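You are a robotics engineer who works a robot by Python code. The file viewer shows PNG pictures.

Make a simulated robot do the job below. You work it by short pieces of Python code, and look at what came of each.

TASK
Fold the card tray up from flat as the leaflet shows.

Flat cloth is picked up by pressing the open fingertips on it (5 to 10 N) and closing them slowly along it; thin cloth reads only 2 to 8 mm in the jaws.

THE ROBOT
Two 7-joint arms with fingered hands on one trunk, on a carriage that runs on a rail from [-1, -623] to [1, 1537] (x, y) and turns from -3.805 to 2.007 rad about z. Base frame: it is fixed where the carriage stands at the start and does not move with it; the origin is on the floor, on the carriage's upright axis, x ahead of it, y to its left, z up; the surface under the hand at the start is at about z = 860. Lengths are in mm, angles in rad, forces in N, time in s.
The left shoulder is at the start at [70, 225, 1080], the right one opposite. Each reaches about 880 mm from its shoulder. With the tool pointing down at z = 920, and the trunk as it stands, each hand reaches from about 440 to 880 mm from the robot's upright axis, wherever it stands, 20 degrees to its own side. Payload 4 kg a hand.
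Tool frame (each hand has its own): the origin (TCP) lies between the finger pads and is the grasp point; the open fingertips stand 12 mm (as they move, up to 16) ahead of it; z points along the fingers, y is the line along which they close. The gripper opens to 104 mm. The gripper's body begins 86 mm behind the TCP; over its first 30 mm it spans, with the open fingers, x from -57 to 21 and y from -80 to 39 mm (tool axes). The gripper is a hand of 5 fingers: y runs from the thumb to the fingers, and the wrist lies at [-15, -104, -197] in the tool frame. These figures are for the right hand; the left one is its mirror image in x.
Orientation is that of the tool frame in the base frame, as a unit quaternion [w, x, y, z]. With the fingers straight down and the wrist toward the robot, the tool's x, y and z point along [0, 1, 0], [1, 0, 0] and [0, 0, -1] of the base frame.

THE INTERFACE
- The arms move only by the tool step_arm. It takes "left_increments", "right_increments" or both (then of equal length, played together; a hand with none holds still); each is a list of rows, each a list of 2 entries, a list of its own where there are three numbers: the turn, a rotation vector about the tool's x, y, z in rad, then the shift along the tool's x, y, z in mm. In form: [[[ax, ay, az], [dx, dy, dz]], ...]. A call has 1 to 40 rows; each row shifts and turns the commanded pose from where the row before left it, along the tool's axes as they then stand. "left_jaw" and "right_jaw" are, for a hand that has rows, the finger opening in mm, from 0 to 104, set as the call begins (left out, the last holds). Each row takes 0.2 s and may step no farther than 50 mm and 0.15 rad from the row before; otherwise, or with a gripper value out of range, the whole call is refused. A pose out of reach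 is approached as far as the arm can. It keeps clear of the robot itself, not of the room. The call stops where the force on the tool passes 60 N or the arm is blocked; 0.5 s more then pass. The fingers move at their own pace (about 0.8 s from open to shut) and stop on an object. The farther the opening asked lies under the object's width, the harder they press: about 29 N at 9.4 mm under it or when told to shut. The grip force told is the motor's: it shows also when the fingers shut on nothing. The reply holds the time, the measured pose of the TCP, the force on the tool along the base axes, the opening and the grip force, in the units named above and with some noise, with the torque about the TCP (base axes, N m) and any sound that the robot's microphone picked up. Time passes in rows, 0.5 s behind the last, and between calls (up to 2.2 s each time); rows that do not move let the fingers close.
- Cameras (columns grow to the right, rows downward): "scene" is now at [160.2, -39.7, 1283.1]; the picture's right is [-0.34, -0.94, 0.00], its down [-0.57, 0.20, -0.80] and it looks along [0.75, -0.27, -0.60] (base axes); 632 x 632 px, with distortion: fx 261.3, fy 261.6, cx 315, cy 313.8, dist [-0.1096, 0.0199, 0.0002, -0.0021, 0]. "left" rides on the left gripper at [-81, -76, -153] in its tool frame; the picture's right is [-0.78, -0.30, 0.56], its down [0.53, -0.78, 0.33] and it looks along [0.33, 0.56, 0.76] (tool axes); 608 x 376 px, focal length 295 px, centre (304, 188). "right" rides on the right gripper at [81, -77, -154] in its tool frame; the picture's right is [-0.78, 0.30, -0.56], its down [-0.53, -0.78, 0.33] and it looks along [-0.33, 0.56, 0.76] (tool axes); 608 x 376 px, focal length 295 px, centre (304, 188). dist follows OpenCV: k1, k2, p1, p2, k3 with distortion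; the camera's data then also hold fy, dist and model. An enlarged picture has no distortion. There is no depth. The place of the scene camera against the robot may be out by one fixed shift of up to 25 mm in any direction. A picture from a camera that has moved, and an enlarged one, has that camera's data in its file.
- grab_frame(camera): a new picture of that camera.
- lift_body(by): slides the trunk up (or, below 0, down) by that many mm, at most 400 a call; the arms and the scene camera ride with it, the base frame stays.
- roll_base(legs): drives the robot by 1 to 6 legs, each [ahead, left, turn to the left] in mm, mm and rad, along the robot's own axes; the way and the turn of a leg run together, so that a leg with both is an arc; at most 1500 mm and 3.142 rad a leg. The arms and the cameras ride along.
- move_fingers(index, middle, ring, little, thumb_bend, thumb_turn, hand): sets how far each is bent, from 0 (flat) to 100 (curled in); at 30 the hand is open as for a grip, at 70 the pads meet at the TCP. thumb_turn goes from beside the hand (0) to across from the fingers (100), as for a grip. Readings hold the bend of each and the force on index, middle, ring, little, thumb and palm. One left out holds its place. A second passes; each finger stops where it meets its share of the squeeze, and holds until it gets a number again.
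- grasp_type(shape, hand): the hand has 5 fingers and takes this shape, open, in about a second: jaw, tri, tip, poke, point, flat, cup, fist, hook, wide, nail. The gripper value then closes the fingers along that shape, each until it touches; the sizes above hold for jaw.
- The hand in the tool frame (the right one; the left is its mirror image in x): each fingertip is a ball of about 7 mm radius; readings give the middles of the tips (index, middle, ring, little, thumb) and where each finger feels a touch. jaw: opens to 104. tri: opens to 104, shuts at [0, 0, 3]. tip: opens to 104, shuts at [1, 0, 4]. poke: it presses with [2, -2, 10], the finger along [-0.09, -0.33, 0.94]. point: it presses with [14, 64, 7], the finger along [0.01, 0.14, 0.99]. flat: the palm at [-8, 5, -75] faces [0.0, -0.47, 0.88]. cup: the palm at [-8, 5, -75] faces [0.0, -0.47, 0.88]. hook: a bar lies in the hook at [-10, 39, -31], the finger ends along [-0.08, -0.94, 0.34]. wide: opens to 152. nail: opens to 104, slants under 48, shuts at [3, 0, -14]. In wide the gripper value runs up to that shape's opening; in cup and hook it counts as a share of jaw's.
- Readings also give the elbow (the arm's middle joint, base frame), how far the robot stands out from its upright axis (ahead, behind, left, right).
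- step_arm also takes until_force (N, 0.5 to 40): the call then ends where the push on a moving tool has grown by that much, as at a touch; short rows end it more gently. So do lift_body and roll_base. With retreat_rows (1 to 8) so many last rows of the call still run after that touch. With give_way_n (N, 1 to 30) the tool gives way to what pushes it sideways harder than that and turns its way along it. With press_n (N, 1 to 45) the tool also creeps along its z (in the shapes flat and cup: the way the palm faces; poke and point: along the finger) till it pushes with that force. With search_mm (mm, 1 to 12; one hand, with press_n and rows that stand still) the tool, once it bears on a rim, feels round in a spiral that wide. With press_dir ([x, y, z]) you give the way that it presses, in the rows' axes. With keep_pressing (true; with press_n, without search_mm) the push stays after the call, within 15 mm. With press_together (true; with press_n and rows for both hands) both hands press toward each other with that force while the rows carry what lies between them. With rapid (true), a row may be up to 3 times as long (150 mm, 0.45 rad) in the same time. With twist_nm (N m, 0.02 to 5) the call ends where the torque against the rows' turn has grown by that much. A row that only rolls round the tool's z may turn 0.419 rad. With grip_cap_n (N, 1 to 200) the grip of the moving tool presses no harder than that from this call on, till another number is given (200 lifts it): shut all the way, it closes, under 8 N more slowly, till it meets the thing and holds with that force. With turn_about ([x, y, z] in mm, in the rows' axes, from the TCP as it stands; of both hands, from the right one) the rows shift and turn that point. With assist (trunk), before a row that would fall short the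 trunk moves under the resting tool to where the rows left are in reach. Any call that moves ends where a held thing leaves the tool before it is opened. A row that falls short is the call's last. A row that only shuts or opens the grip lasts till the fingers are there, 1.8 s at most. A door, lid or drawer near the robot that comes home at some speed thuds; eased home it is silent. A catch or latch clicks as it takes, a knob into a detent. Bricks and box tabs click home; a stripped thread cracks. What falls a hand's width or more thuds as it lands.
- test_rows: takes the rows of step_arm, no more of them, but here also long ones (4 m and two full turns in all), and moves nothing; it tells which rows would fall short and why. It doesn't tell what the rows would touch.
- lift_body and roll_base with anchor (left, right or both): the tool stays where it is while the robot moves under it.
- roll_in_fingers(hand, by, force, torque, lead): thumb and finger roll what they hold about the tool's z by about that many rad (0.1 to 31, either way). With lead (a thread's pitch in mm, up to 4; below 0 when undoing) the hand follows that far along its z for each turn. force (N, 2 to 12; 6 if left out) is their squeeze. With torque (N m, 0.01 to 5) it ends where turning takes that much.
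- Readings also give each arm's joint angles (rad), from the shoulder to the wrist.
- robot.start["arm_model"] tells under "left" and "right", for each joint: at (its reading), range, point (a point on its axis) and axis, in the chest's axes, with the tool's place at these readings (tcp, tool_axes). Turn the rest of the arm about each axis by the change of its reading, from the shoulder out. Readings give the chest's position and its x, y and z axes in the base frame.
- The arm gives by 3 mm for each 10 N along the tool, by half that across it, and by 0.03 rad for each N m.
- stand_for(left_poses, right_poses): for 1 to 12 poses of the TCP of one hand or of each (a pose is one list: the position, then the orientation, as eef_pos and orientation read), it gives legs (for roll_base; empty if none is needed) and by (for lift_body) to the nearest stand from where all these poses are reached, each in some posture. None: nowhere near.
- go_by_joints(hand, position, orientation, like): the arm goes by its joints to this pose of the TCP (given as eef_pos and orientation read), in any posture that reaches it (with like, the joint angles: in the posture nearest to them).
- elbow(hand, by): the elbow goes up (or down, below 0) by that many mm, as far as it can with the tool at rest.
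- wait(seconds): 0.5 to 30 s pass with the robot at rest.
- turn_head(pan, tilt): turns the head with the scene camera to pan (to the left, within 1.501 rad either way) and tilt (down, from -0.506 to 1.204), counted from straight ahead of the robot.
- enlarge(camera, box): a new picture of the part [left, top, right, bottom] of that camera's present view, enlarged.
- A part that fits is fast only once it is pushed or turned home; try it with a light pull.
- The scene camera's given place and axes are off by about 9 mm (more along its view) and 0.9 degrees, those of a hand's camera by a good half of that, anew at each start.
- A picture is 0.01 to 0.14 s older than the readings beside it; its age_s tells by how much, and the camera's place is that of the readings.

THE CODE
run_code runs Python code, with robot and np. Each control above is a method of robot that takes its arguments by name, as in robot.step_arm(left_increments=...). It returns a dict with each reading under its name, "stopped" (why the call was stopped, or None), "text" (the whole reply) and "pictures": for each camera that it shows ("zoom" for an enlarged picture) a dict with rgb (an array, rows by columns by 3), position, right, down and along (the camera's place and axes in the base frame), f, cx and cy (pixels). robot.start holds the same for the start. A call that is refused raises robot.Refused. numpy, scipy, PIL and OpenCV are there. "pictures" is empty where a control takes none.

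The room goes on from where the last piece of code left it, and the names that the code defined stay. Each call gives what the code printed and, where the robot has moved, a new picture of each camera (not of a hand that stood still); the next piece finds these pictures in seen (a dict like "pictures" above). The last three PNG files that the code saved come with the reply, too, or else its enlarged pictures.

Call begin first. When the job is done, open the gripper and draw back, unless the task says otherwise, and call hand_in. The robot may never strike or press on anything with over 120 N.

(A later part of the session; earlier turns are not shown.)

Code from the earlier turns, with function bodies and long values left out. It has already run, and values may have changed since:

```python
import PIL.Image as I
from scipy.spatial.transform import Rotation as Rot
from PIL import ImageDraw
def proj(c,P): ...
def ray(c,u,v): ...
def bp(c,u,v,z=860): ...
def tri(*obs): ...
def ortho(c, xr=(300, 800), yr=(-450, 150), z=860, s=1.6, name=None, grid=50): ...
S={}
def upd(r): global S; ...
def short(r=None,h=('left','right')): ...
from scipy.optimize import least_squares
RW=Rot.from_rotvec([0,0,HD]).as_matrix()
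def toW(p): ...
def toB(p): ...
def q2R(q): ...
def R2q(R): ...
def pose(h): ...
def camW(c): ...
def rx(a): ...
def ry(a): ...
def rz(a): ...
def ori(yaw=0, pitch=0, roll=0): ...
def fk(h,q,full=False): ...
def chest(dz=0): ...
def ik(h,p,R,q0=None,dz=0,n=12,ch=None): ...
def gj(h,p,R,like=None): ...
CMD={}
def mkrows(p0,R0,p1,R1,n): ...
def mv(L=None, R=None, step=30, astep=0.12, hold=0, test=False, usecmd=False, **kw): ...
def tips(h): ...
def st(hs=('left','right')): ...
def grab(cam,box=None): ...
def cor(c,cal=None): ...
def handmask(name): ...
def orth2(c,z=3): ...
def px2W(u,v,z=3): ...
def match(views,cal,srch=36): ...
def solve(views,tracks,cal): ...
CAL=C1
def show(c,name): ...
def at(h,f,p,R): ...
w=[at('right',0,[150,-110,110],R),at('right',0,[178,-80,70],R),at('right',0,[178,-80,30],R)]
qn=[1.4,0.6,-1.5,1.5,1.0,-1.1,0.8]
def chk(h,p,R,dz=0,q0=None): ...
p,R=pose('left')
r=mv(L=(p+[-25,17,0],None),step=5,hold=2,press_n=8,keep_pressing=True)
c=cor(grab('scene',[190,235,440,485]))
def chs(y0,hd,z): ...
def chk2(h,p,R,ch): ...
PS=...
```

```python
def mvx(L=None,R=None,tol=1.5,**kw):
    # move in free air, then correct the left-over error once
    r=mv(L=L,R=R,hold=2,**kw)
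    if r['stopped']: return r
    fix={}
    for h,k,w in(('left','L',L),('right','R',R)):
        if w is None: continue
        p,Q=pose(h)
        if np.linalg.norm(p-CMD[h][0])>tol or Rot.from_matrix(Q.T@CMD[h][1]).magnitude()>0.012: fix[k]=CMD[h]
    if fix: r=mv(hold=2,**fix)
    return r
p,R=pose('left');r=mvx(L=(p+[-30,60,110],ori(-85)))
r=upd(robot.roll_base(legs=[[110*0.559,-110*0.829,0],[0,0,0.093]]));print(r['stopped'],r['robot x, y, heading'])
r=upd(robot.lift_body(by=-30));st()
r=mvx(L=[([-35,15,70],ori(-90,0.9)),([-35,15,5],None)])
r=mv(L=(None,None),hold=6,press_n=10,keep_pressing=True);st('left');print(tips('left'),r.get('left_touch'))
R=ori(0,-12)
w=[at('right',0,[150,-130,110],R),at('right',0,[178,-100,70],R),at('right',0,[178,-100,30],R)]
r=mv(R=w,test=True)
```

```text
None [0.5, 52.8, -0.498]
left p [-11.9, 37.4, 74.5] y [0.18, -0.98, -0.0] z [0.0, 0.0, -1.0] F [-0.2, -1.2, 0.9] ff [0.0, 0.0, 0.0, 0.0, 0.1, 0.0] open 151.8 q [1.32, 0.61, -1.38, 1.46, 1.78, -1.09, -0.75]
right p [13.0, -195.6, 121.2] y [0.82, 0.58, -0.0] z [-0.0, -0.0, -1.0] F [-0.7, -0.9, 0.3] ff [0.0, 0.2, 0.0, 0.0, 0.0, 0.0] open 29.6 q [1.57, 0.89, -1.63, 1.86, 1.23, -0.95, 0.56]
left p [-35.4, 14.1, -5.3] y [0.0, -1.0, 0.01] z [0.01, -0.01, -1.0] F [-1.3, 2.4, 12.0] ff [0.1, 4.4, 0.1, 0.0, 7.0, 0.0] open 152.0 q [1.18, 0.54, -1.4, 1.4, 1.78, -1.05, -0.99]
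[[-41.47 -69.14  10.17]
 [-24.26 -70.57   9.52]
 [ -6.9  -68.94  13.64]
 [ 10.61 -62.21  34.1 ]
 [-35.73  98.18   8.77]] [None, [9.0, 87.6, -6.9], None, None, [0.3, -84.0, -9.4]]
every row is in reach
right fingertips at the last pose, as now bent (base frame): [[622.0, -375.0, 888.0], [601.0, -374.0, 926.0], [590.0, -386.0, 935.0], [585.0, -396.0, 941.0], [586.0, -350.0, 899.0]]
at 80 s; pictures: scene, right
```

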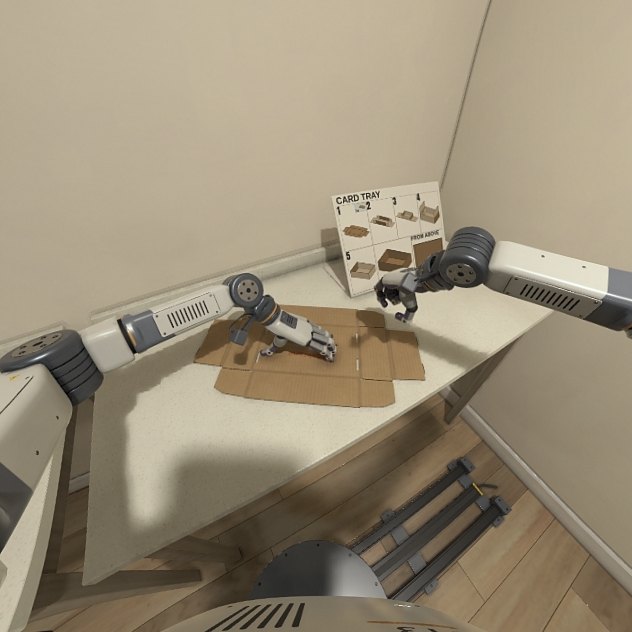

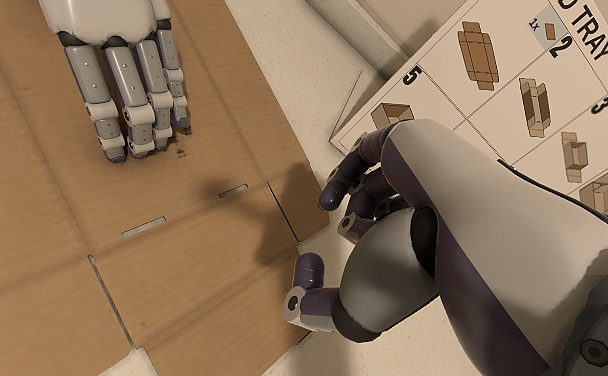

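```python
R=ori(0,-12)
w=[at('right',0,[130,-100,130],R),at('right',0,[172,-20,90],R),at('right',0,[172,-20,30],R)]
t=mv(R=w,test=True)
r=mvx(R=w);st('right');print(tips('right'))
p,_=pose('right')
r=mv(R=(p+[0,0,-26],None),step=2,until_force=2);st('right');print(tips('right'),r.get('right_touch'))
show(grab('right',[230,120,430,300]),'a.png')
```

```text
every row is in reach
right fingertips at the last pose, as now bent (base frame): [[662.0, -305.0, 888.0], [641.0, -304.0, 926.0], [630.0, -316.0, 935.0], [625.0, -326.0, 942.0], [626.0, -280.0, 899.0]]
right p [147.4, -21.4, 20.3] y [0.98, 0.0, -0.21] z [-0.21, -0.0, -0.98] F [0.5, 0.1, -0.5] ff [0.1, 0.0, 0.0, 0.0, 0.0, 0.1] open 29.6 q [1.42, -0.08, -1.65, 0.55, 1.23, -1.1, 0.83]
[[172.4  -19.32  29.05]
 [153.26 -30.12  67.02]
 [150.74 -45.62  75.66]
 [152.55 -57.31  83.06]
 [127.23 -19.19  38.74]]
STOPPED: stopped in row 13 (right hand): the force on the tool changed by as much as was asked; the commanded pose now lies on the row's line, as far along as the tool got
right p [147.1, -21.7, -1.3] y [0.98, 0.0, -0.21] z [-0.21, 0.0, -0.98] F [-0.1, 0.3, 1.6] ff [1.0, 0.1, 0.1, 0.1, 0.1, 0.0] open 29.5 q [1.38, -0.09, -1.65, 0.51, 1.21, -1.06, 0.82]
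[[172.03 -19.7    7.47]
 [152.86 -30.57  45.41]
 [150.33 -46.08  54.02]
 [152.13 -57.79  61.4 ]
 [126.85 -19.58  17.13]] [[4.5, 26.9, -5.9], None, None, None, None]
at 87 s; pictures: scene, right, a.png
```

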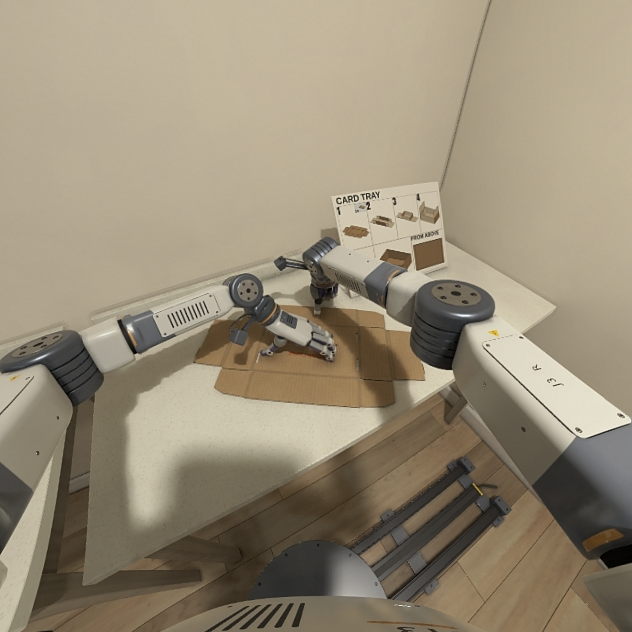

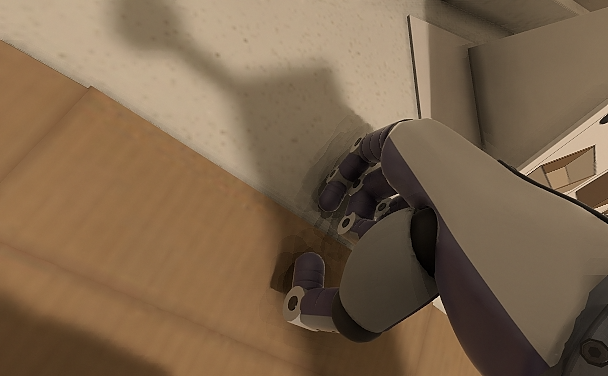

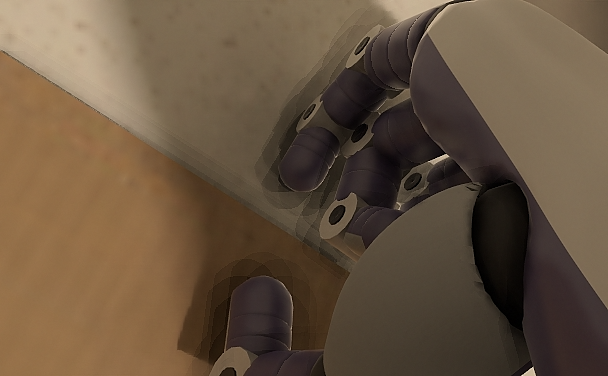

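```python
def touchW(h):
    p,R=pose(h); t=S.get(h+'_touch'); 
    return [None if x is None else np.round(p+R@np.array(x),1).tolist() for x in t] if t else None
def upd(r):
    for h in('left','right'): S.pop(h+'_touch',None)
    for k,v in r.items():
        if k not in('pictures',): S[k]=v
    return r
p,_=pose('right')
r=mv(R=(p+[0,0,25],None))
r=upd(robot.move_fingers(hand='right',thumb_turn=60));print(S['right_fingertips'],S['right_bend'])
for pit in (0,12):
    R=ori(0,pit)
    r=mvx(R=at('right',0,[174,-20,18],R));print(tips('right')[[0,4]])
    p,_=pose('right')
    r=mv(R=(p+[0,0,-14],None),step=1.5,until_force=2.5);st('right');print(tips('right')[0],touchW('right'),S.get('right_touch'),S['right_fingertips'][0])
    p,_=pose('right');r=mv(R=(p+[0,0,15],None))
```

```text
[[1.9, 22.9, -14.1], [-8.8, -4.1, -46.9], [-24.3, -8.4, -54.8], [-36.0, -8.2, -62.4], [43.2, -23.1, -23.2]] [70.0, 93.0, 95.0, 96.0, 50.0, 70.0]
[[173.9  -19.59  16.88]
 [129.38  28.49  29.73]]
STOPPED: stopped in row 10 (right hand): the force on the tool changed by as much as was asked; the commanded pose now lies on the row's line, as far along as the tool got
right p [152.8, -21.3, -6.7] y [1.0, -0.0, -0.0] z [-0.0, 0.0, -1.0] F [0.8, -0.2, 1.1] ff [1.1, 0.0, 0.0, 0.0, 0.1, 0.0] open 51.4 q [1.38, 0.03, -1.74, 0.84, 0.94, -0.98, 1.18]
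[174.14 -19.08   6.96] [[171.4, -16.3, -0.3], None, None, None, None] [[5.1, 18.6, -6.4], None, None, None, None] [2.3, 21.3, -13.7]
[[173.36 -19.54  18.07]
 [126.81  28.09  21.47]]
STOPPED: stopped in row 10 (right hand): the force on the tool changed by as much as was asked; the commanded pose now lies on the row's line, as far along as the tool got
right p [153.8, -21.9, -10.8] y [0.98, -0.0, 0.2] z [0.2, -0.0, -0.98] F [-0.4, -0.5, 1.2] ff [0.9, 0.1, 0.1, 0.0, 0.0, 0.0] open 52.1 q [1.36, 0.09, -1.81, 1.01, 0.62, -0.97, 1.48]
[173.72 -19.54   7.77] [[170.5, -16.7, -0.3], None, None, None, None] [[5.2, 18.5, -6.9], None, None, None, None] [2.4, 23.3, -14.1]
at 99 s; pictures: scene, right
```

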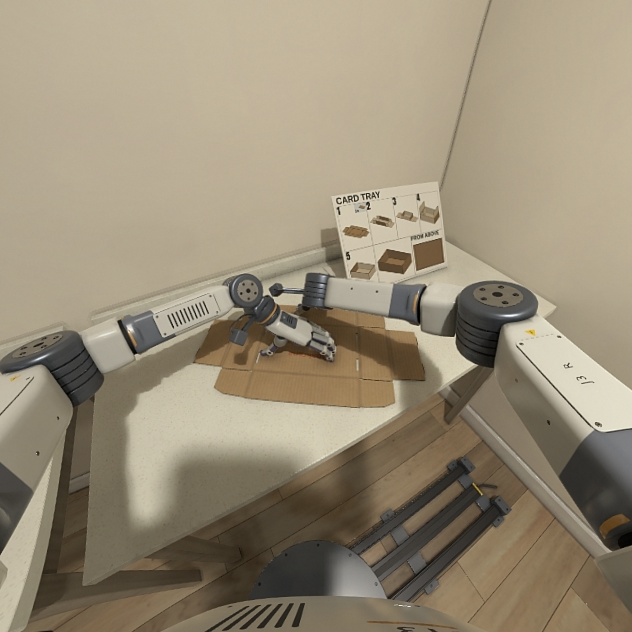

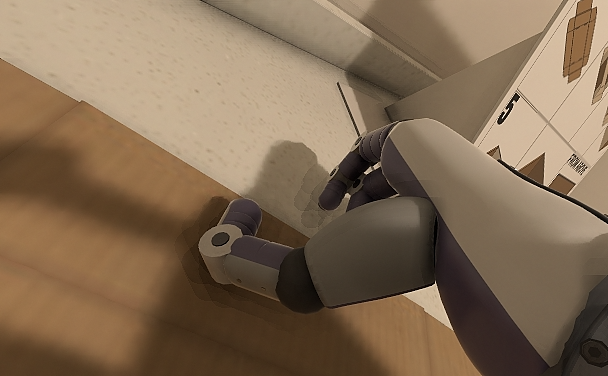

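```python
R=ori(0,3)
r=mvx(R=at('right',0,[168,-20,14],R))
r=mv(R=(None,None),hold=5,press_n=2.5);st('right');print(tips('right')[0],touchW('right'))
for i in range(7):
    p,_=pose('right')
    r=mv(R=(p+[-2.5,0,0],None),step=1.3,hold=2,press_n=2.5)
    print(tips('right')[0],np.round(np.array(S['right_contact_force'])@RW,1),S['right_finger forces'][0],touchW('right'),S['right_fingertips'][0])
    if abs((np.array(S['right_contact_force'])@RW)[0])>5: break
show(grab('right',[230,120,430,300]),'a.png')
```

```text
right p [147.4, -23.8, -5.8] y [1.0, -0.0, 0.05] z [0.05, 0.0, -1.0] F [0.5, 0.1, 0.2] ff [0.0, 0.0, 0.0, 0.1, 0.1, 0.1] open 51.3 q [1.38, 0.08, -1.74, 0.94, 0.83, -1.0, 1.27]
[170.04 -21.49   9.44] None
[167.19 -21.08   6.9 ] [ 1.1 -0.4  2.6] 2.7 [[163.6, -16.7, -0.4], None, None, None, None] [2.4, 23.3, -14.1]
[164.56 -22.01   8.8 ] [0.9 0.5 1.8] 2.6 [[161.3, -18.8, 1.9], None, None, None, None] [2.4, 23.3, -14.1]
[162.77 -20.44   7.3 ] [ 1.1 -0.1  1.4] 2.7 [[158.5, -17.2, -0.1], None, None, None, None] [2.4, 23.3, -14.1]
[161.31 -22.03   6.8 ] [0.7 1.1 3.3] 2.8 [[156.6, -18.2, -0.5], None, None, None, None] [2.4, 23.3, -14.1]
[157.88 -22.04   7.94] [2.3 0.9 3.8] 4.0 [[153.8, -19.0, 1.7], None, None, None, None] [1.8, 24.0, -14.0]
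[158.04 -20.88   7.89] [3.9 0.3 3.6] 5.4 [[155.1, -21.7, 0.8], None, None, None, None] [2.3, 25.0, -14.7]
[158.94 -21.67   7.48] [5.5 0.7 2.7] 6.7 [[154.6, -21.8, 1.0], None, None, None, None] [1.0, 27.3, -12.8]
at 110 s; pictures: scene, right, a.png
```

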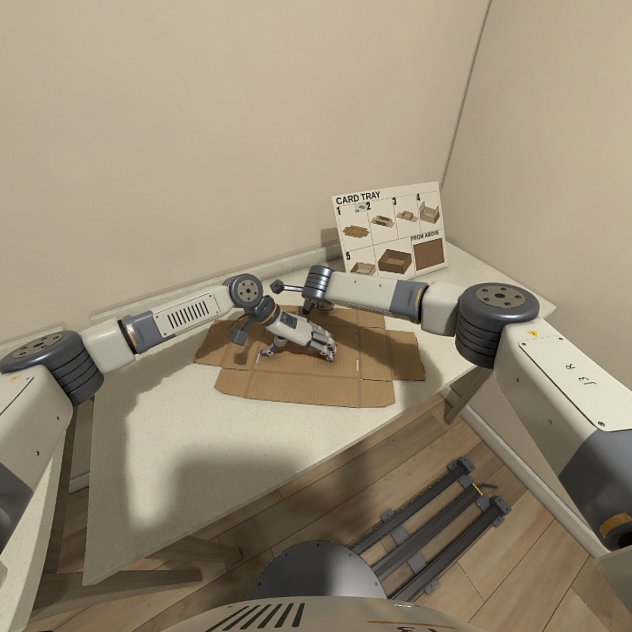

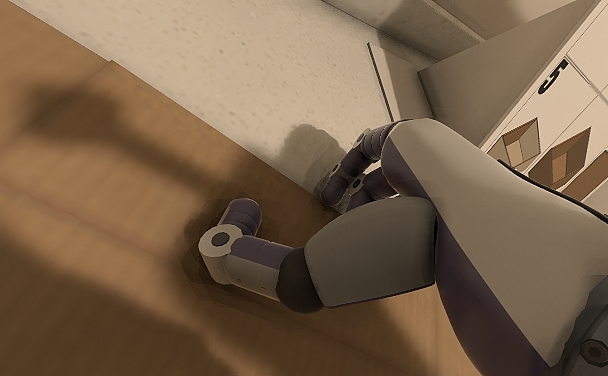

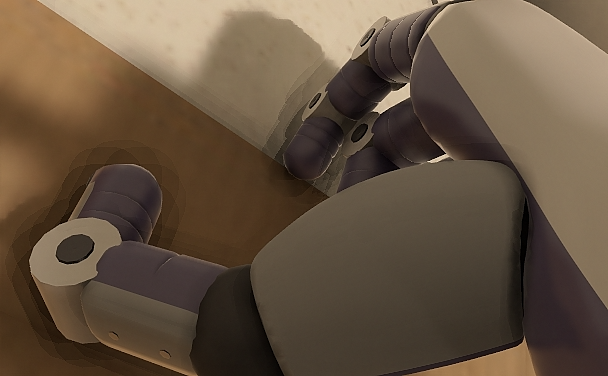

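```python
def Fw(h): return np.round(np.array(S[h+'_contact_force'])@RW,1)
def rep(h,f=0): print(h,'tip',np.round(tips(h)[f],1),'F',Fw(h),'ff',S[h+'_finger forces'],'touch',touchW(h))
def arc(a0,a1,r): 
    a0,a1=np.radians([a0,a1]); return r*(np.cos(a1)-np.cos(a0)), r*(np.sin(a1)-np.sin(a0))
for a0,a1 in((0,5),(5,12)):
    p,_=pose('right');du,dz=arc(a0,a1,72)
    r=mv(R=(p+[du,0,dz],None),step=1.5,hold=3);rep('right')
show(grab('right',[130,60,430,300]),'a.png')
show(grab('scene',[260,270,400,410]),'b.png')
```

```text
right tip [156.2 -23.9   9.2] F [ 4.2  0.9 -0.9] ff [4.6, 0.1, 0.0, 0.0, 0.0, 0.0] touch [[152.5, -27.8, 3.0], None, None, None, None]
right tip [151.  -22.3  22.6] F [0.5 0.1 0.6] ff [0.0, 0.1, 0.0, 0.0, 0.0, 0.0] touch None
at 113 s; pictures: scene, right, a.png, b.png
```

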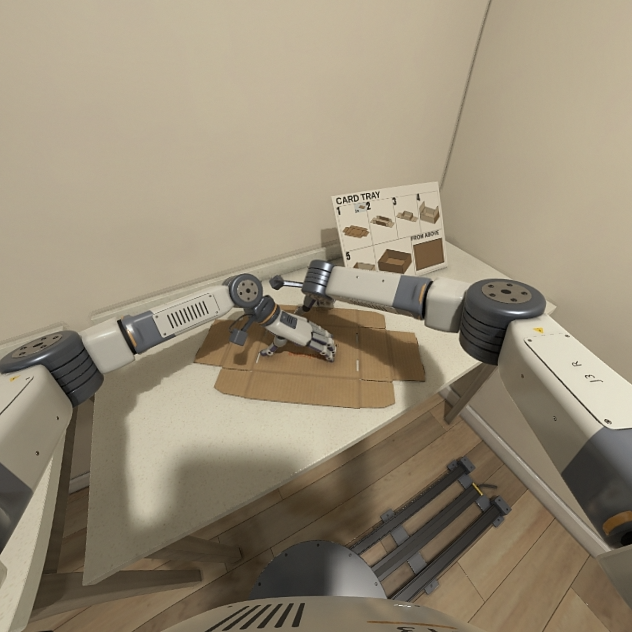

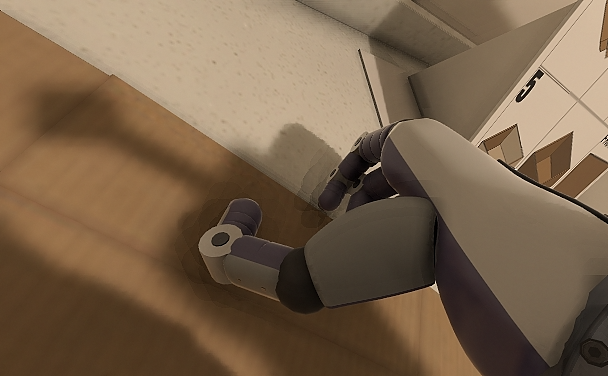

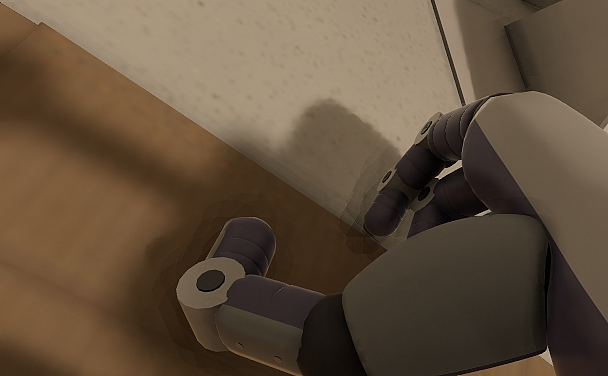

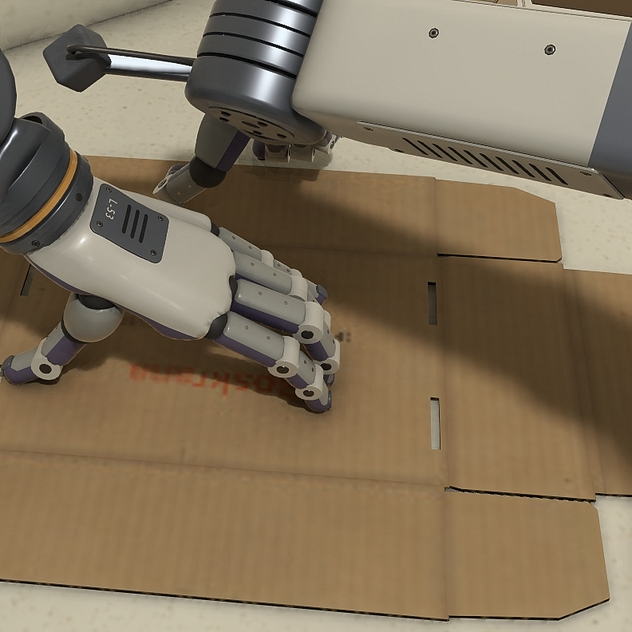

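```python
r=mv(L=(None,None),hold=5,press_n=20,keep_pressing=True);rep('left')
R=ori(0,0)
r=mvx(R=[at('right',0,[166,-20,24],R),at('right',0,[165,-20,11],R)])
r=mv(R=(None,None),hold=6,press_n=2);rep('right')
for i in range(10):
    p,_=pose('right')
    r=mv(R=(p+[-(5 if i==0 else 3),0,0],None),step=1.5,hold=2,press_n=2);rep('right')
    if Fw('right')[0]>10.5: break
print(S['right_fingertips'][0])
for i in range(8):
    p,_=pose('right')
    r=mv(R=(p+[-0.3,0,2],None),step=1,hold=2);rep('right')
    if Fw('right')[0]<2: break
show(grab('right',[130,60,430,300]),'a.png')
```

```text
left tip [-39.2 -69.2   9.8] F [-2.4  1.5 18.6] ff [0.0, 9.8, 0.0, 0.0, 9.5, 0.1] touch [None, [-24.2, -72.6, 3.3], None, None, [-33.7, 99.4, 2.0]]
right tip [165.  -20.7   6. ] F [ 0.5 -0.2  2.2] ff [2.2, 0.0, 0.0, 0.0, 0.0, 0.0] touch [[161.3, -16.3, -0.5], None, None, None, None]
right tip [162.5 -19.8   7.7] F [0.3 0.6 2.2] ff [2.4, 0.0, 0.0, 0.1, 0.1, 0.1] touch [[158.2, -16.0, 0.4], None, None, None, None]
right tip [157.3 -20.4   7.7] F [ 2.1 -0.   1.4] ff [2.9, 0.0, 0.0, 0.0, 0.1, 0.0] touch [[153.1, -19.2, 1.7], None, None, None, None]
right tip [157.4 -20.8   7.3] F [4.6 0.8 2.4] ff [4.4, 0.0, 0.1, 0.0, 0.0, 0.1] touch [[152.1, -21.0, 2.0], None, None, None, None]
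right tip [156.4 -21.9   8.7] F [6.2 1.9 2.2] ff [7.6, 0.0, 0.0, 0.1, 0.0, 0.1] touch [[152.7, -22.4, 3.2], None, None, None, None]
right tip [157.5 -20.4   5.8] F [7.6 1.8 2.4] ff [9.3, 0.1, 0.1, 0.0, 0.0, 0.0] touch [[153.9, -21.4, 0.9], None, None, None, None]
right tip [156.7 -20.8   7.5] F [9.9 2.7 2.6] ff [11.2, 0.0, 0.0, 0.0, 0.0, 0.0] touch [[153.6, -21.7, 1.5], None, None, None, None]
right tip [155.2 -20.4   8.5] F [11.5  2.3  1.4] ff [12.5, 0.0, 0.0, 0.1, 0.1, 0.0] touch [[152.6, -22.5, 2.8], None, None, None, None]
[1.6, 32.7, -12.1]
right tip [155.5 -20.    9. ] F [10.4  2.8  1.2] ff [11.6, 0.1, 0.0, 0.0, 0.1, 0.0] touch [[152.4, -23.6, 2.1], None, None, None, None]
right tip [155.4 -21.8   9.7] F [ 9.3  0.7 -1.1] ff [10.1, 0.1, 0.1, 0.1, 0.0, 0.1] touch [[152.9, -25.6, 3.6], None, None, None, None]
right tip [154.4 -21.3  12. ] F [ 9.9  2.2 -0.4] ff [10.2, 0.0, 0.1, 0.0, 0.0, 0.0] touch [[151.7, -25.5, 5.6], None, None, None, None]
right tip [154.9 -22.3  14.2] F [ 8.9  1.7 -1.6] ff [10.1, 0.0, 0.0, 0.0, 0.0, 0.0] touch [[152.5, -26.7, 7.4], None, None, None, None]
right tip [154.9 -21.6  15.9] F [ 8.9  1.7 -0.4] ff [9.6, 0.1, 0.0, 0.0, 0.0, 0.0] touch [[152.8, -26.2, 8.0], None, None, None, None]
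right tip [154.2 -21.4  18. ] F [ 8.7  1.6 -0.4] ff [9.5, 0.0, 0.1, 0.0, 0.1, 0.0] touch [[152.6, -26.8, 10.4], None, None, None, None]
right tip [154.1 -21.5  18.8] F [ 9.6  0.4 -1.1] ff [9.0, 0.0, 0.1, 0.0, 0.0, 0.1] touch [[150.9, -27.2, 11.1], None, None, None, None]
right tip [154.3 -21.1  22. ] F [10.1  2.4 -1.3] ff [10.1, 0.0, 0.1, 0.0, 0.0, 0.1] touch [[152.3, -26.6, 14.8], None, None, None, None]
at 137 s; pictures: scene, right, a.png
```

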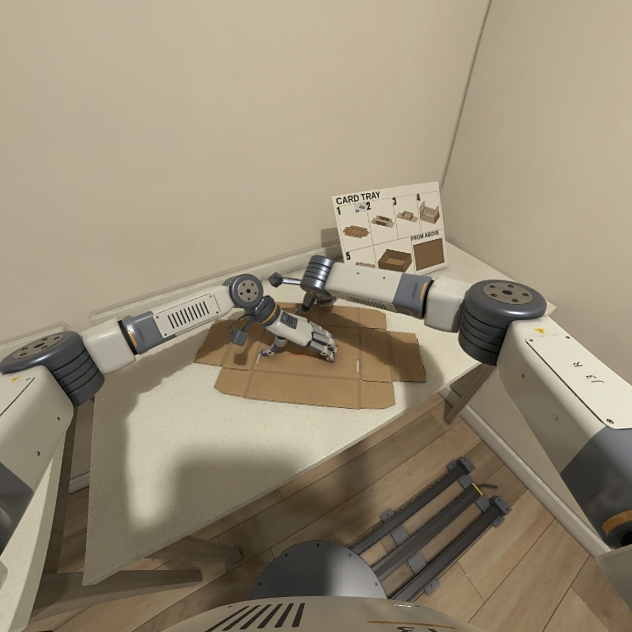

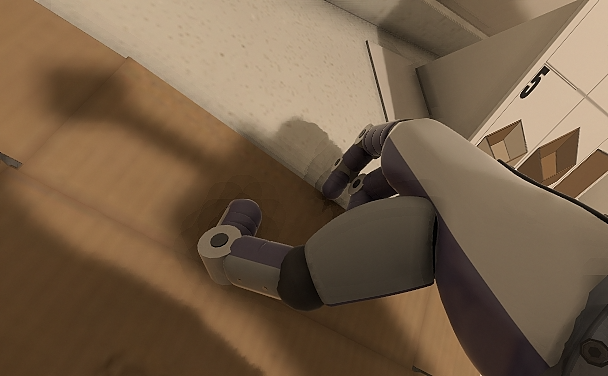

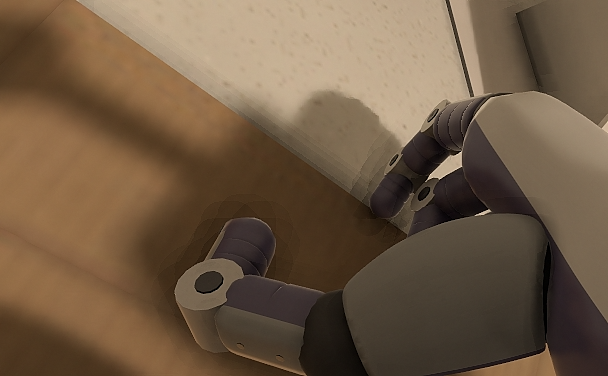

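```python
a=10
for i in range(9):
    p,_=pose('right');du,dz=arc(a,a+4,68);a+=4
    r=mv(R=(p+[du,0,dz],None),step=1.5,hold=2);print(a,end=' ');rep('right')
    if np.linalg.norm(Fw('right'))<1.2: break
show(grab('right',[130,60,430,300]),'a.png')
show(grab('scene',[220,240,420,440]),'b.png')
```

```text
14 right tip [152.2 -22.6  26.3] F [ 9.2  0.9 -2. ] ff [8.0, 0.0, 0.0, 0.1, 0.0, 0.0] touch [[149.8, -28.4, 19.4], None, None, None, None]
18 right tip [151.5 -21.7  31.9] F [10.2  1.1 -0.9] ff [9.2, 0.0, 0.0, 0.1, 0.1, 0.0] touch [[148.3, -27.2, 24.3], None, None, None, None]
22 right tip [136.7 -20.8  38.5] F [-0.3 -0.7  0.6] ff [0.1, 0.0, 0.0, 0.1, 0.0, 0.0] touch None
at 141 s; pictures: scene, right, a.png, b.png
```

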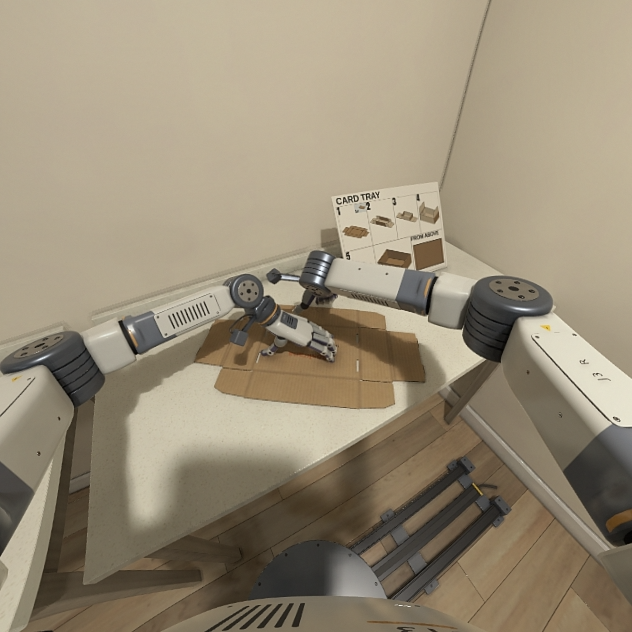

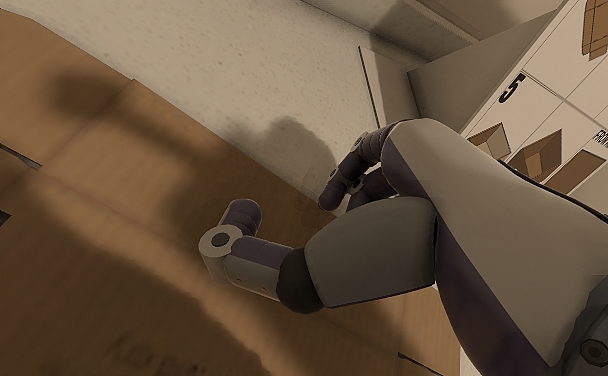

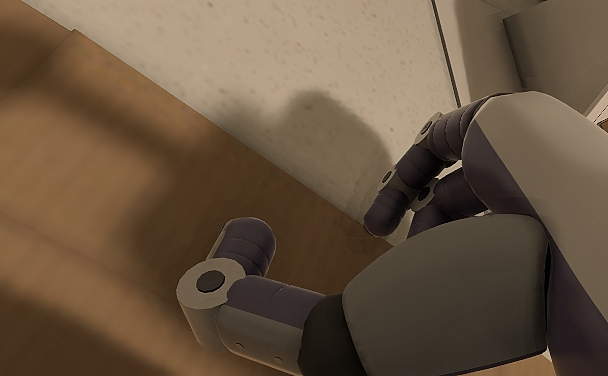

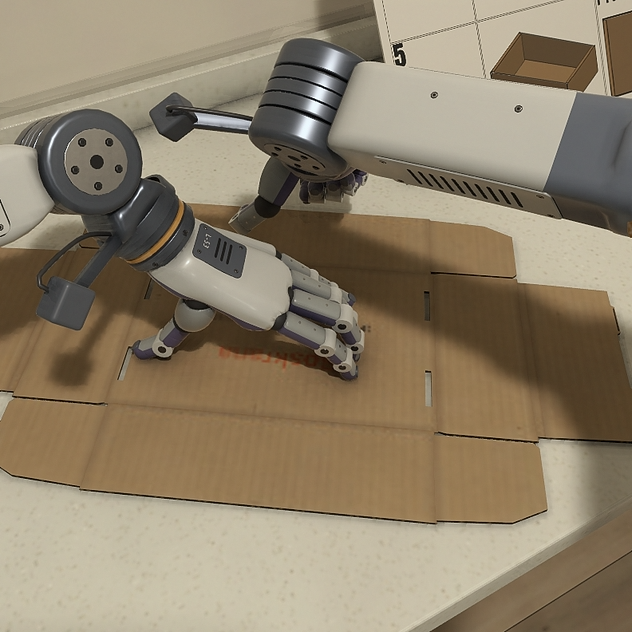

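```python
p,_=pose('right')
r=mvx(R=[(p+[0,0,30],None),([60,-190,130],ori(20))])
CAL0={k:v.copy() for k,v in CAL.items()}
ZOFF=-2.4
_cor=cor
def cor(c,cal=None):
    d=_cor(c,cal); d['position']=d['position']+[0,0,ZOFF]; return d
# tray model; frame: centre of base, x=u (far), y=v (left); top face at z=T
G=dict(cu=0.,cv=-12.,rot=0.,far=0.,near=0.,FL=0.,FR=0.,NL=0.,NR=0.,L=0.,R=0.,L1=0.,L2=0.,R1=0.,R2=0.)
T_=2.5;HW=82;HL=127;HH=73;EL=76;EH=75.5;TS=7.5;IN=70
def panels(g):
    P={};M0=rz(g['rot']);o0=np.array([g['cu'],g['cv'],T_])
    def add(n,o,M,pts):P[n]=np.array([o+M@np.array([x,y,0.]) for x,y in pts])
    add('base',o0,M0,[(HW,HL),(HW,-HL),(-HW,-HL),(-HW,HL)])
    for sy in(1,-1):
        for sx in(1,-1): add('slot%d%d'%(sx,sy),o0,M0,[(sx*26,sy*120),(sx*60,sy*120),(sx*60,sy*124.5),(sx*26,sy*124.5)])
    for n,s,e in(('far',1,'F'),('near',-1,'N')):
        o=o0+M0@[s*HW,0,0];M=M0@ry(-s*g[n])
        add(n,o,M,[(0,HL-2),(s*HH,HL-2),(s*HH,-HL+2),(0,-HL+2)])
        for k,t in(('L',1),('R',-1)):
            o2=o+M@[0,t*(HL-2),0];M2=M@rx(t*g[e+k])
            add(e+k,o2,M2,[(s*3,0),(s*3,t*(EL+1)),(s*55,t*(EL+1)),(s*68,t*53),(s*71,0)])
    for k,t in(('L',1),('R',-1)):
        o=o0+M0@[0,t*HL,0];M=M0@rx(t*g[k]);add(k,o,M,[(HW+1,0),(HW+1,t*EH),(-HW-1,t*EH),(-HW-1,0)])
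        o=o+M@[0,t*EH,0];M=M@rx(t*g[k+'1']);add(k+'1',o,M,[(79,0),(79,t*TS),(-79,t*TS),(-79,0)])
        o=o+M@[0,t*TS,0];M=M@rx(t*g[k+'2']);add(k+'2',o,M,[(79,0),(76,t*IN),(58,t*IN),(57,t*(IN+3)),(29,t*(IN+3)),(28,t*IN),(-28,t*IN),(-29,t*(IN+3)),(-57,t*(IN+3)),(-58,t*IN),(-76,t*IN),(-79,0)])
    return P
def over(c,g=None,name=None,k=1.5):
    im=I.fromarray(c['rgb']).resize((int(c['rgb'].shape[1]*k),int(c['rgb'].shape[0]*k)),I.BICUBIC);d=ImageDraw.Draw(im)
    for n,p in panels(g or G).items():
        uv=(proj(c,p)+0.5)*k-0.5
        if (uv[:,0]<-5000).any():continue
        d.line([tuple(x) for x in np.r_[uv,uv[:1]]],fill=(0,255,255),width=1)
    if name: im.save(name)
    return im
def sc(cen=(0,-12,30),half=125):
    c=cor(grab('scene'));u,v=proj(c,np.array(cen,float));return cor(grab('scene',[u-half,v-half,u+half,v+half]))
c1=sc();over(c1,name='a.png');c2=cor(grab('right'));over(c2,name='b.png',k=2)
```

```text
at 143 s; pictures: scene, right, a.png, b.png
```

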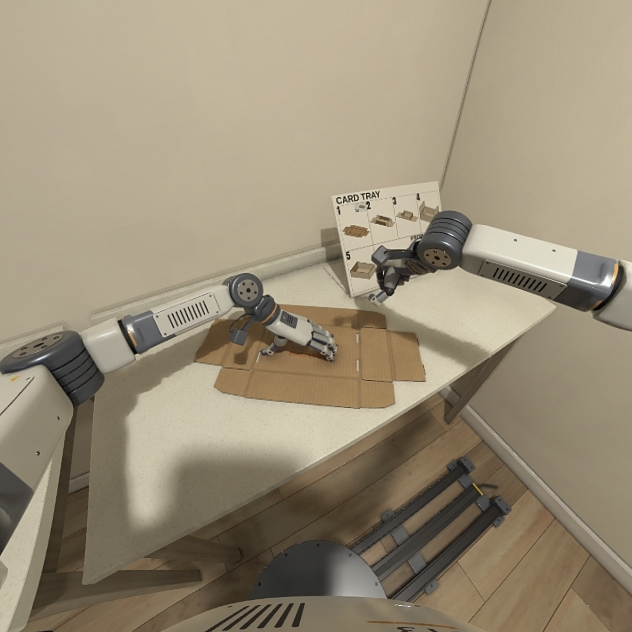

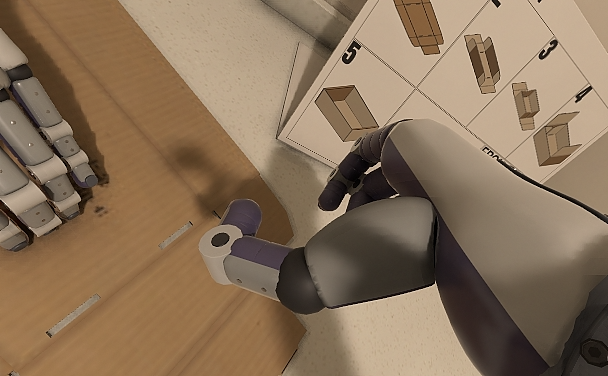

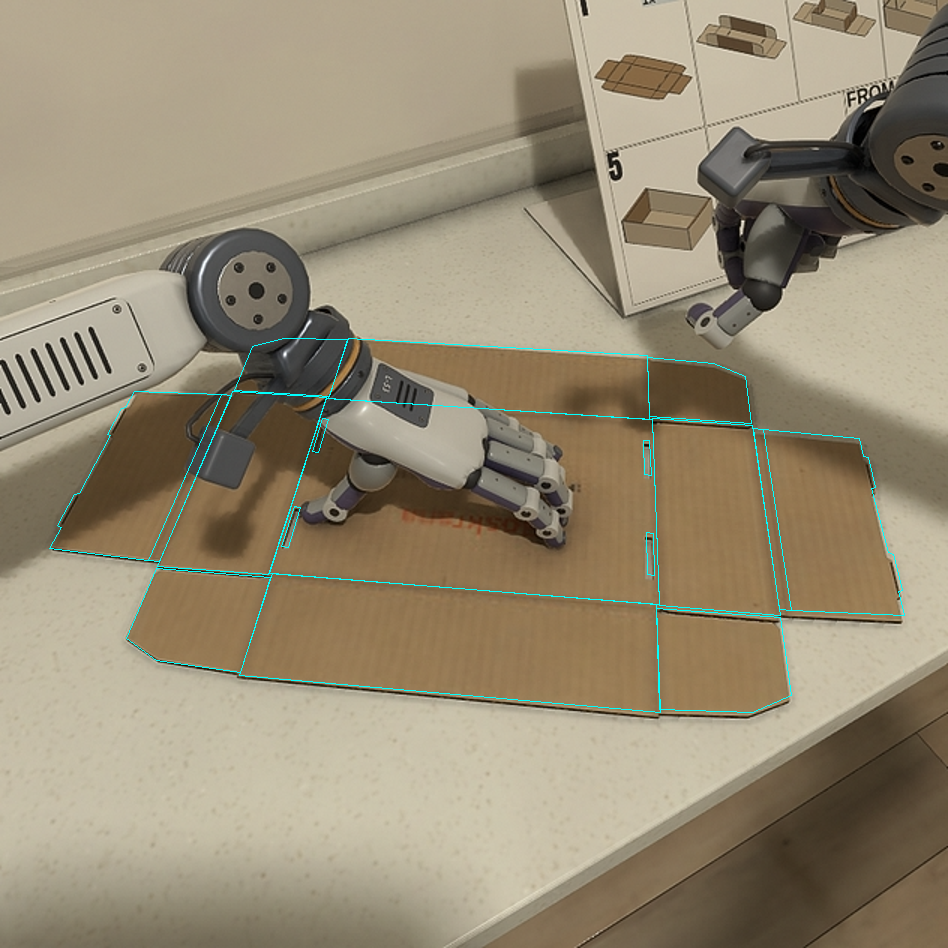

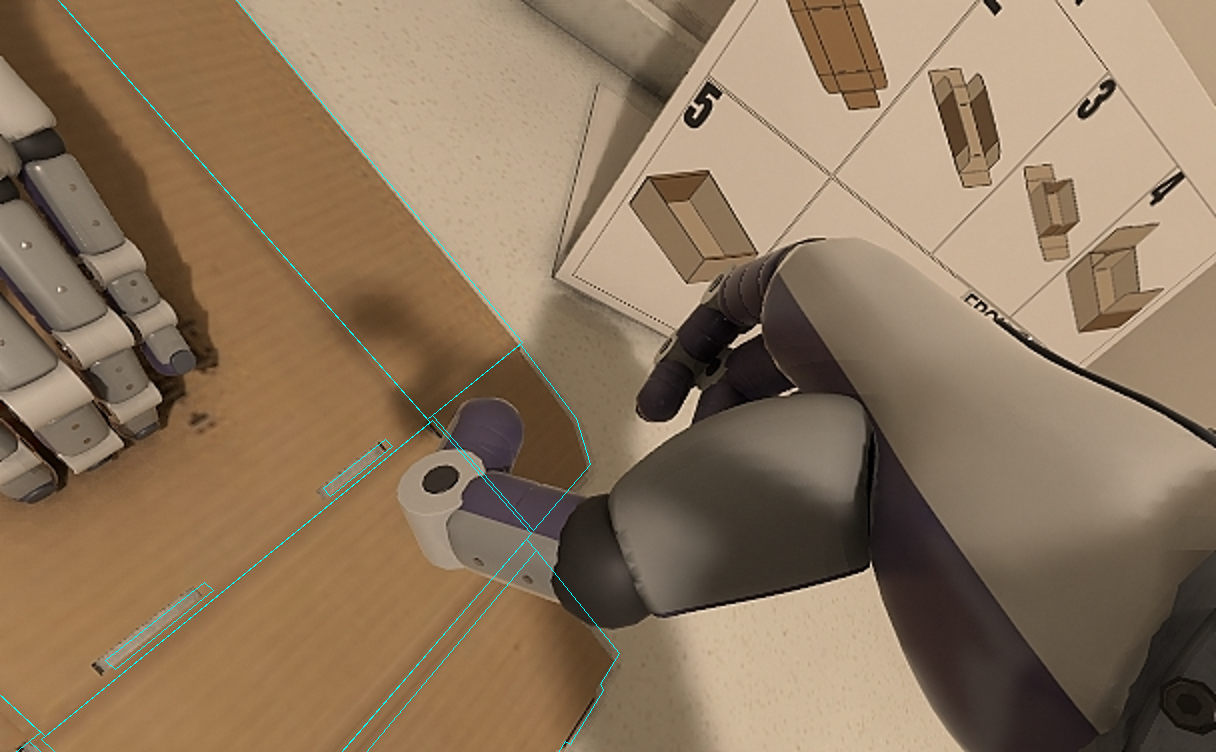

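```python
r=mv(L=(None,None),hold=5,press_n=25,keep_pressing=True);rep('left')
R=ori(0,-2)
r=mvx(R=[at('right',0,[120,-60,110],R),at('right',0,[163,-32,50],R),at('right',0,[163,-32,11],R)])
r=mv(R=(None,None),hold=6,press_n=2);rep('right')
for i in range(12):
    p,Q=pose('right');f=Fw('right')[0]
    tp=tips('right')[0]
    dR=ry(1.2) if f>5 else np.eye(3)
    pn=tp+dR@(p-tp)+[-(5 if i==0 else 3.5),0,0]
    r=mv(R=(pn,dR@Q),step=1.5,hold=2,press_n=2.5);rep('right')
    if Fw('right')[0]>15.5 or tips('right')[0][0]<148: break
print(S['right_fingertips'][0]);st('right')
```

```text
left tip [-41.  -69.9  10.9] F [-2.2  1.7 24.5] ff [0.0, 11.9, 0.1, 0.1, 12.4, 0.0] touch [None, [-26.6, -73.8, 3.9], None, None, [-34.4, 97.6, 3.5]]
right tip [161.8 -30.8   8.4] F [0.7 0.6 1.3] ff [2.1, 0.1, 0.1, 0.0, 0.0, 0.0] touch [[157.6, -26.3, 1.2], None, None, None, None]
right tip [158.8 -30.4   7.6] F [1.4 1.2 2.1] ff [2.3, 0.0, 0.0, 0.1, 0.0, 0.0] touch [[153.6, -27.6, 1.4], None, None, None, None]
right tip [155.8 -31.2   6.2] F [2.9 0.3 3.1] ff [4.9, 0.1, 0.0, 0.0, 0.0, 0.0] touch [[151.6, -31.9, 1.1], None, None, None, None]
right tip [157.7 -31.8   8.2] F [6.2 1.5 2.9] ff [7.8, 0.1, 0.0, 0.0, 0.0, 0.0] touch [[153.2, -31.4, 3.7], None, None, None, None]
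right tip [157.3 -31.    8.3] F [8.8 2.2 2.6] ff [10.2, 0.1, 0.0, 0.0, 0.0, 0.0] touch [[152.9, -32.2, 1.6], None, None, None, None]
right tip [155.4 -30.7   7.2] F [10.8  2.7  3. ] ff [12.1, 0.0, 0.0, 0.1, 0.0, 0.0] touch [[151.7, -32.7, 1.1], None, None, None, None]
right tip [155.6 -31.7   9.7] F [11.9  4.2  1.8] ff [13.1, 0.0, 0.1, 0.1, 0.0, 0.1] touch [[151.9, -33.5, 3.5], None, None, None, None]
right tip [155.8 -31.6   8.3] F [13.7  2.1  1.2] ff [14.9, 0.0, 0.0, 0.0, 0.1, 0.0] touch [[152.7, -35.8, 2.8], None, None, None, None]
right tip [155.  -34.5   8.8] F [14.2  2.1  0.9] ff [15.6, 0.0, 0.0, 0.1, 0.0, 0.0] touch [[151.2, -37.3, 2.7], None, None, None, None]
right tip [152.8 -34.8   9.5] F [16.1  2.3  0.9] ff [17.9, 0.1, 0.0, 0.1, 0.0, 0.0] touch [[149.9, -36.5, 2.6], None, None, None, None]
[-0.5, 38.6, -11.4]
right p [112.9, -34.2, 4.3] y [0.99, 0.0, -0.16] z [-0.16, 0.0, -0.99] F [16.1, 2.3, 0.9] ff [17.9, 0.1, 0.0, 0.1, 0.0, 0.0] open 65.5 q [1.35, 0.12, -1.6, 0.97, 0.99, -1.14, 1.09]
at 161 s; pictures: scene, right
```

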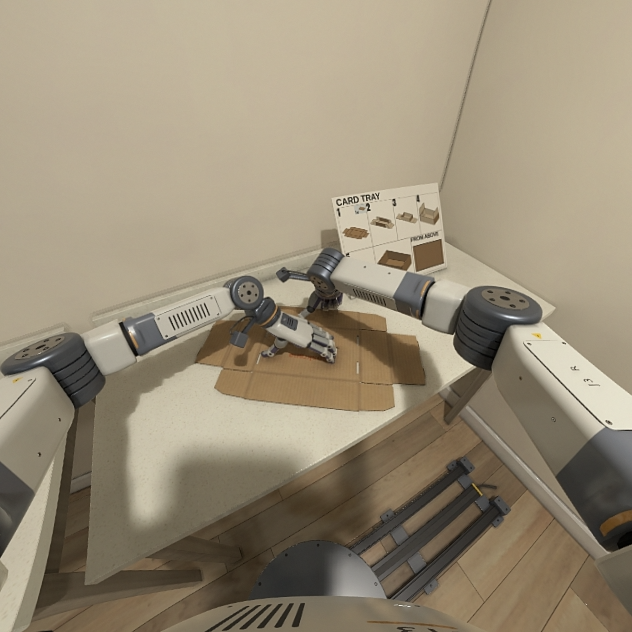

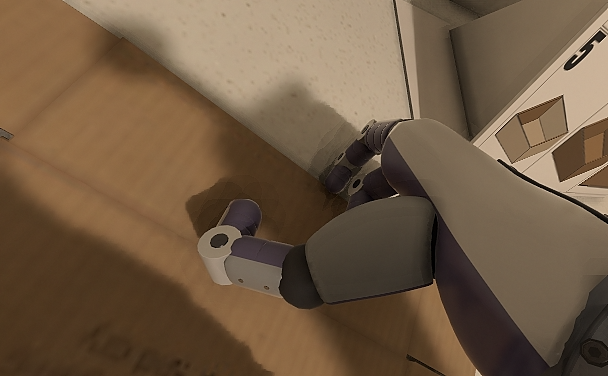

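```python
def arcmove(h,a0,a1,rad,dirv,extra=0,da=2.5,hold=1,**kw):
    p,_=pose(h);n=max(1,int(np.ceil(abs(a1-a0)/da)));w=[]
    for i in range(1,n+1):
        du,dz=arc(a0,a0+(a1-a0)*i/n,rad); w.append((p+np.array(dirv,float)*(du-extra*i/n)+[0,0,dz],None))
    return mv(**{h[0].upper():w},step=20,hold=hold,**kw)
for a0,a1 in((0,16),(16,30),(30,42),(42,52)):
    r=arcmove('right',a0,a1,72,[1,0,0]);print(a1,end=' ');rep('right')
    if np.linalg.norm(Fw('right'))<1.2 or r['stopped']: break
rep('left')
show(grab('scene',[220,240,420,440]),'b.png')
```

```text
16 right tip [149.5 -35.6  28.5] F [14.1  1.1  0. ] ff [14.2, 0.0, 0.1, 0.0, 0.0, 0.0] touch [[146.5, -39.2, 21.3], None, None, None, None]
30 right tip [143.6 -35.2  45.6] F [15.1  2.   2.1] ff [14.1, 0.1, 0.0, 0.1, 0.1, 0.1] touch [[141.9, -32.4, 37.2], None, None, None, None]
42 right tip [128.8 -33.5  61.8] F [11.1 -0.1  5.4] ff [12.8, 0.0, 0.0, 0.1, 0.0, 0.0] touch [[126.8, -29.9, 54.3], None, None, None, None]
52 right tip [114.2 -34.2  73.3] F [ 8.5 -1.7  8.5] ff [11.2, 0.0, 0.0, 0.0, 0.0, 0.0] touch [[110.2, -30.1, 67.4], None, None, None, None]
left tip [-42.7 -72.9   9.9] F [-4.3  0.5 25.1] ff [0.1, 11.7, 0.0, 0.1, 12.9, 0.1] touch [None, [-28.4, -77.0, 3.0], None, None, [-35.0, 95.6, 2.7]]
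at 167 s; pictures: scene, right, b.png
```

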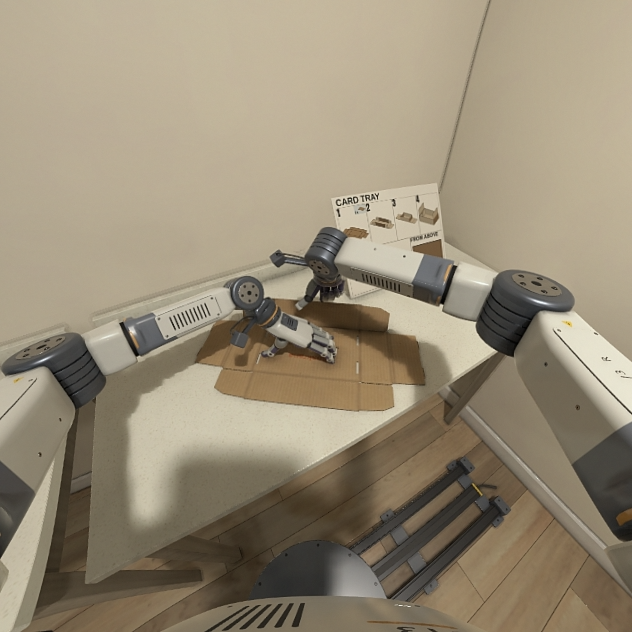

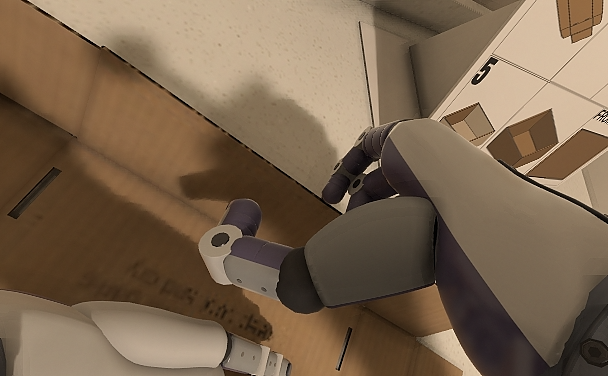

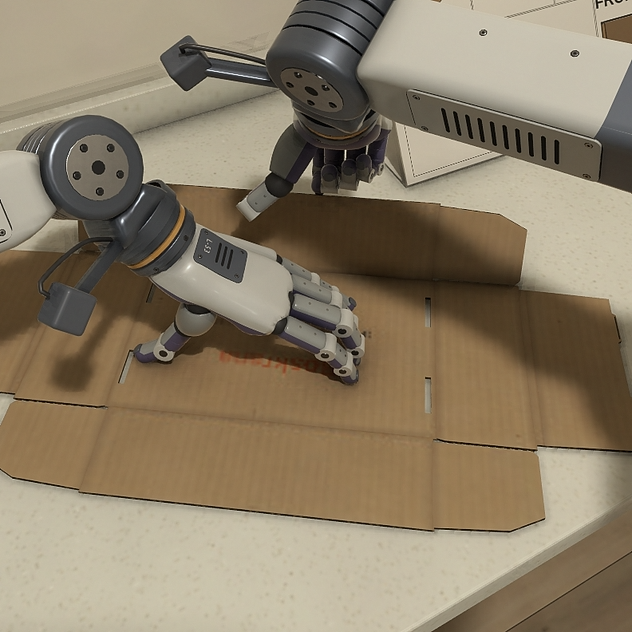

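```python
p,_=pose('right')
r=mv(R=[(p+[18,0,-6],None),(p+[35,0,15],None),(p+[35,0,45],None)],step=4)
r=mvx(R=([40,-200,150],ori(35)))
def fit(cams_pts,keys,g=None):
    # cams_pts: list of (cam,panel,idx,u,v)
    g=dict(g or G)
    def res(x):
        g.update(zip(keys,x));P=panels(g)
        return np.concatenate([proj(c,P[n][i])-[u,v] for c,n,i,u,v in cams_pts])
    s=least_squares(res,[g[k] for k in keys]);res(s.x);print({k:round(g[k],1) for k in keys},np.round(s.fun,1));return g
G.update(cu=-4,cv=-13,far=35)
c1=sc();over(c1,name='a.png');c2=cor(grab('right'));over(c2,name='b.png',k=2)
```

```text
at 175 s; pictures: scene, right, a.png, b.png
```

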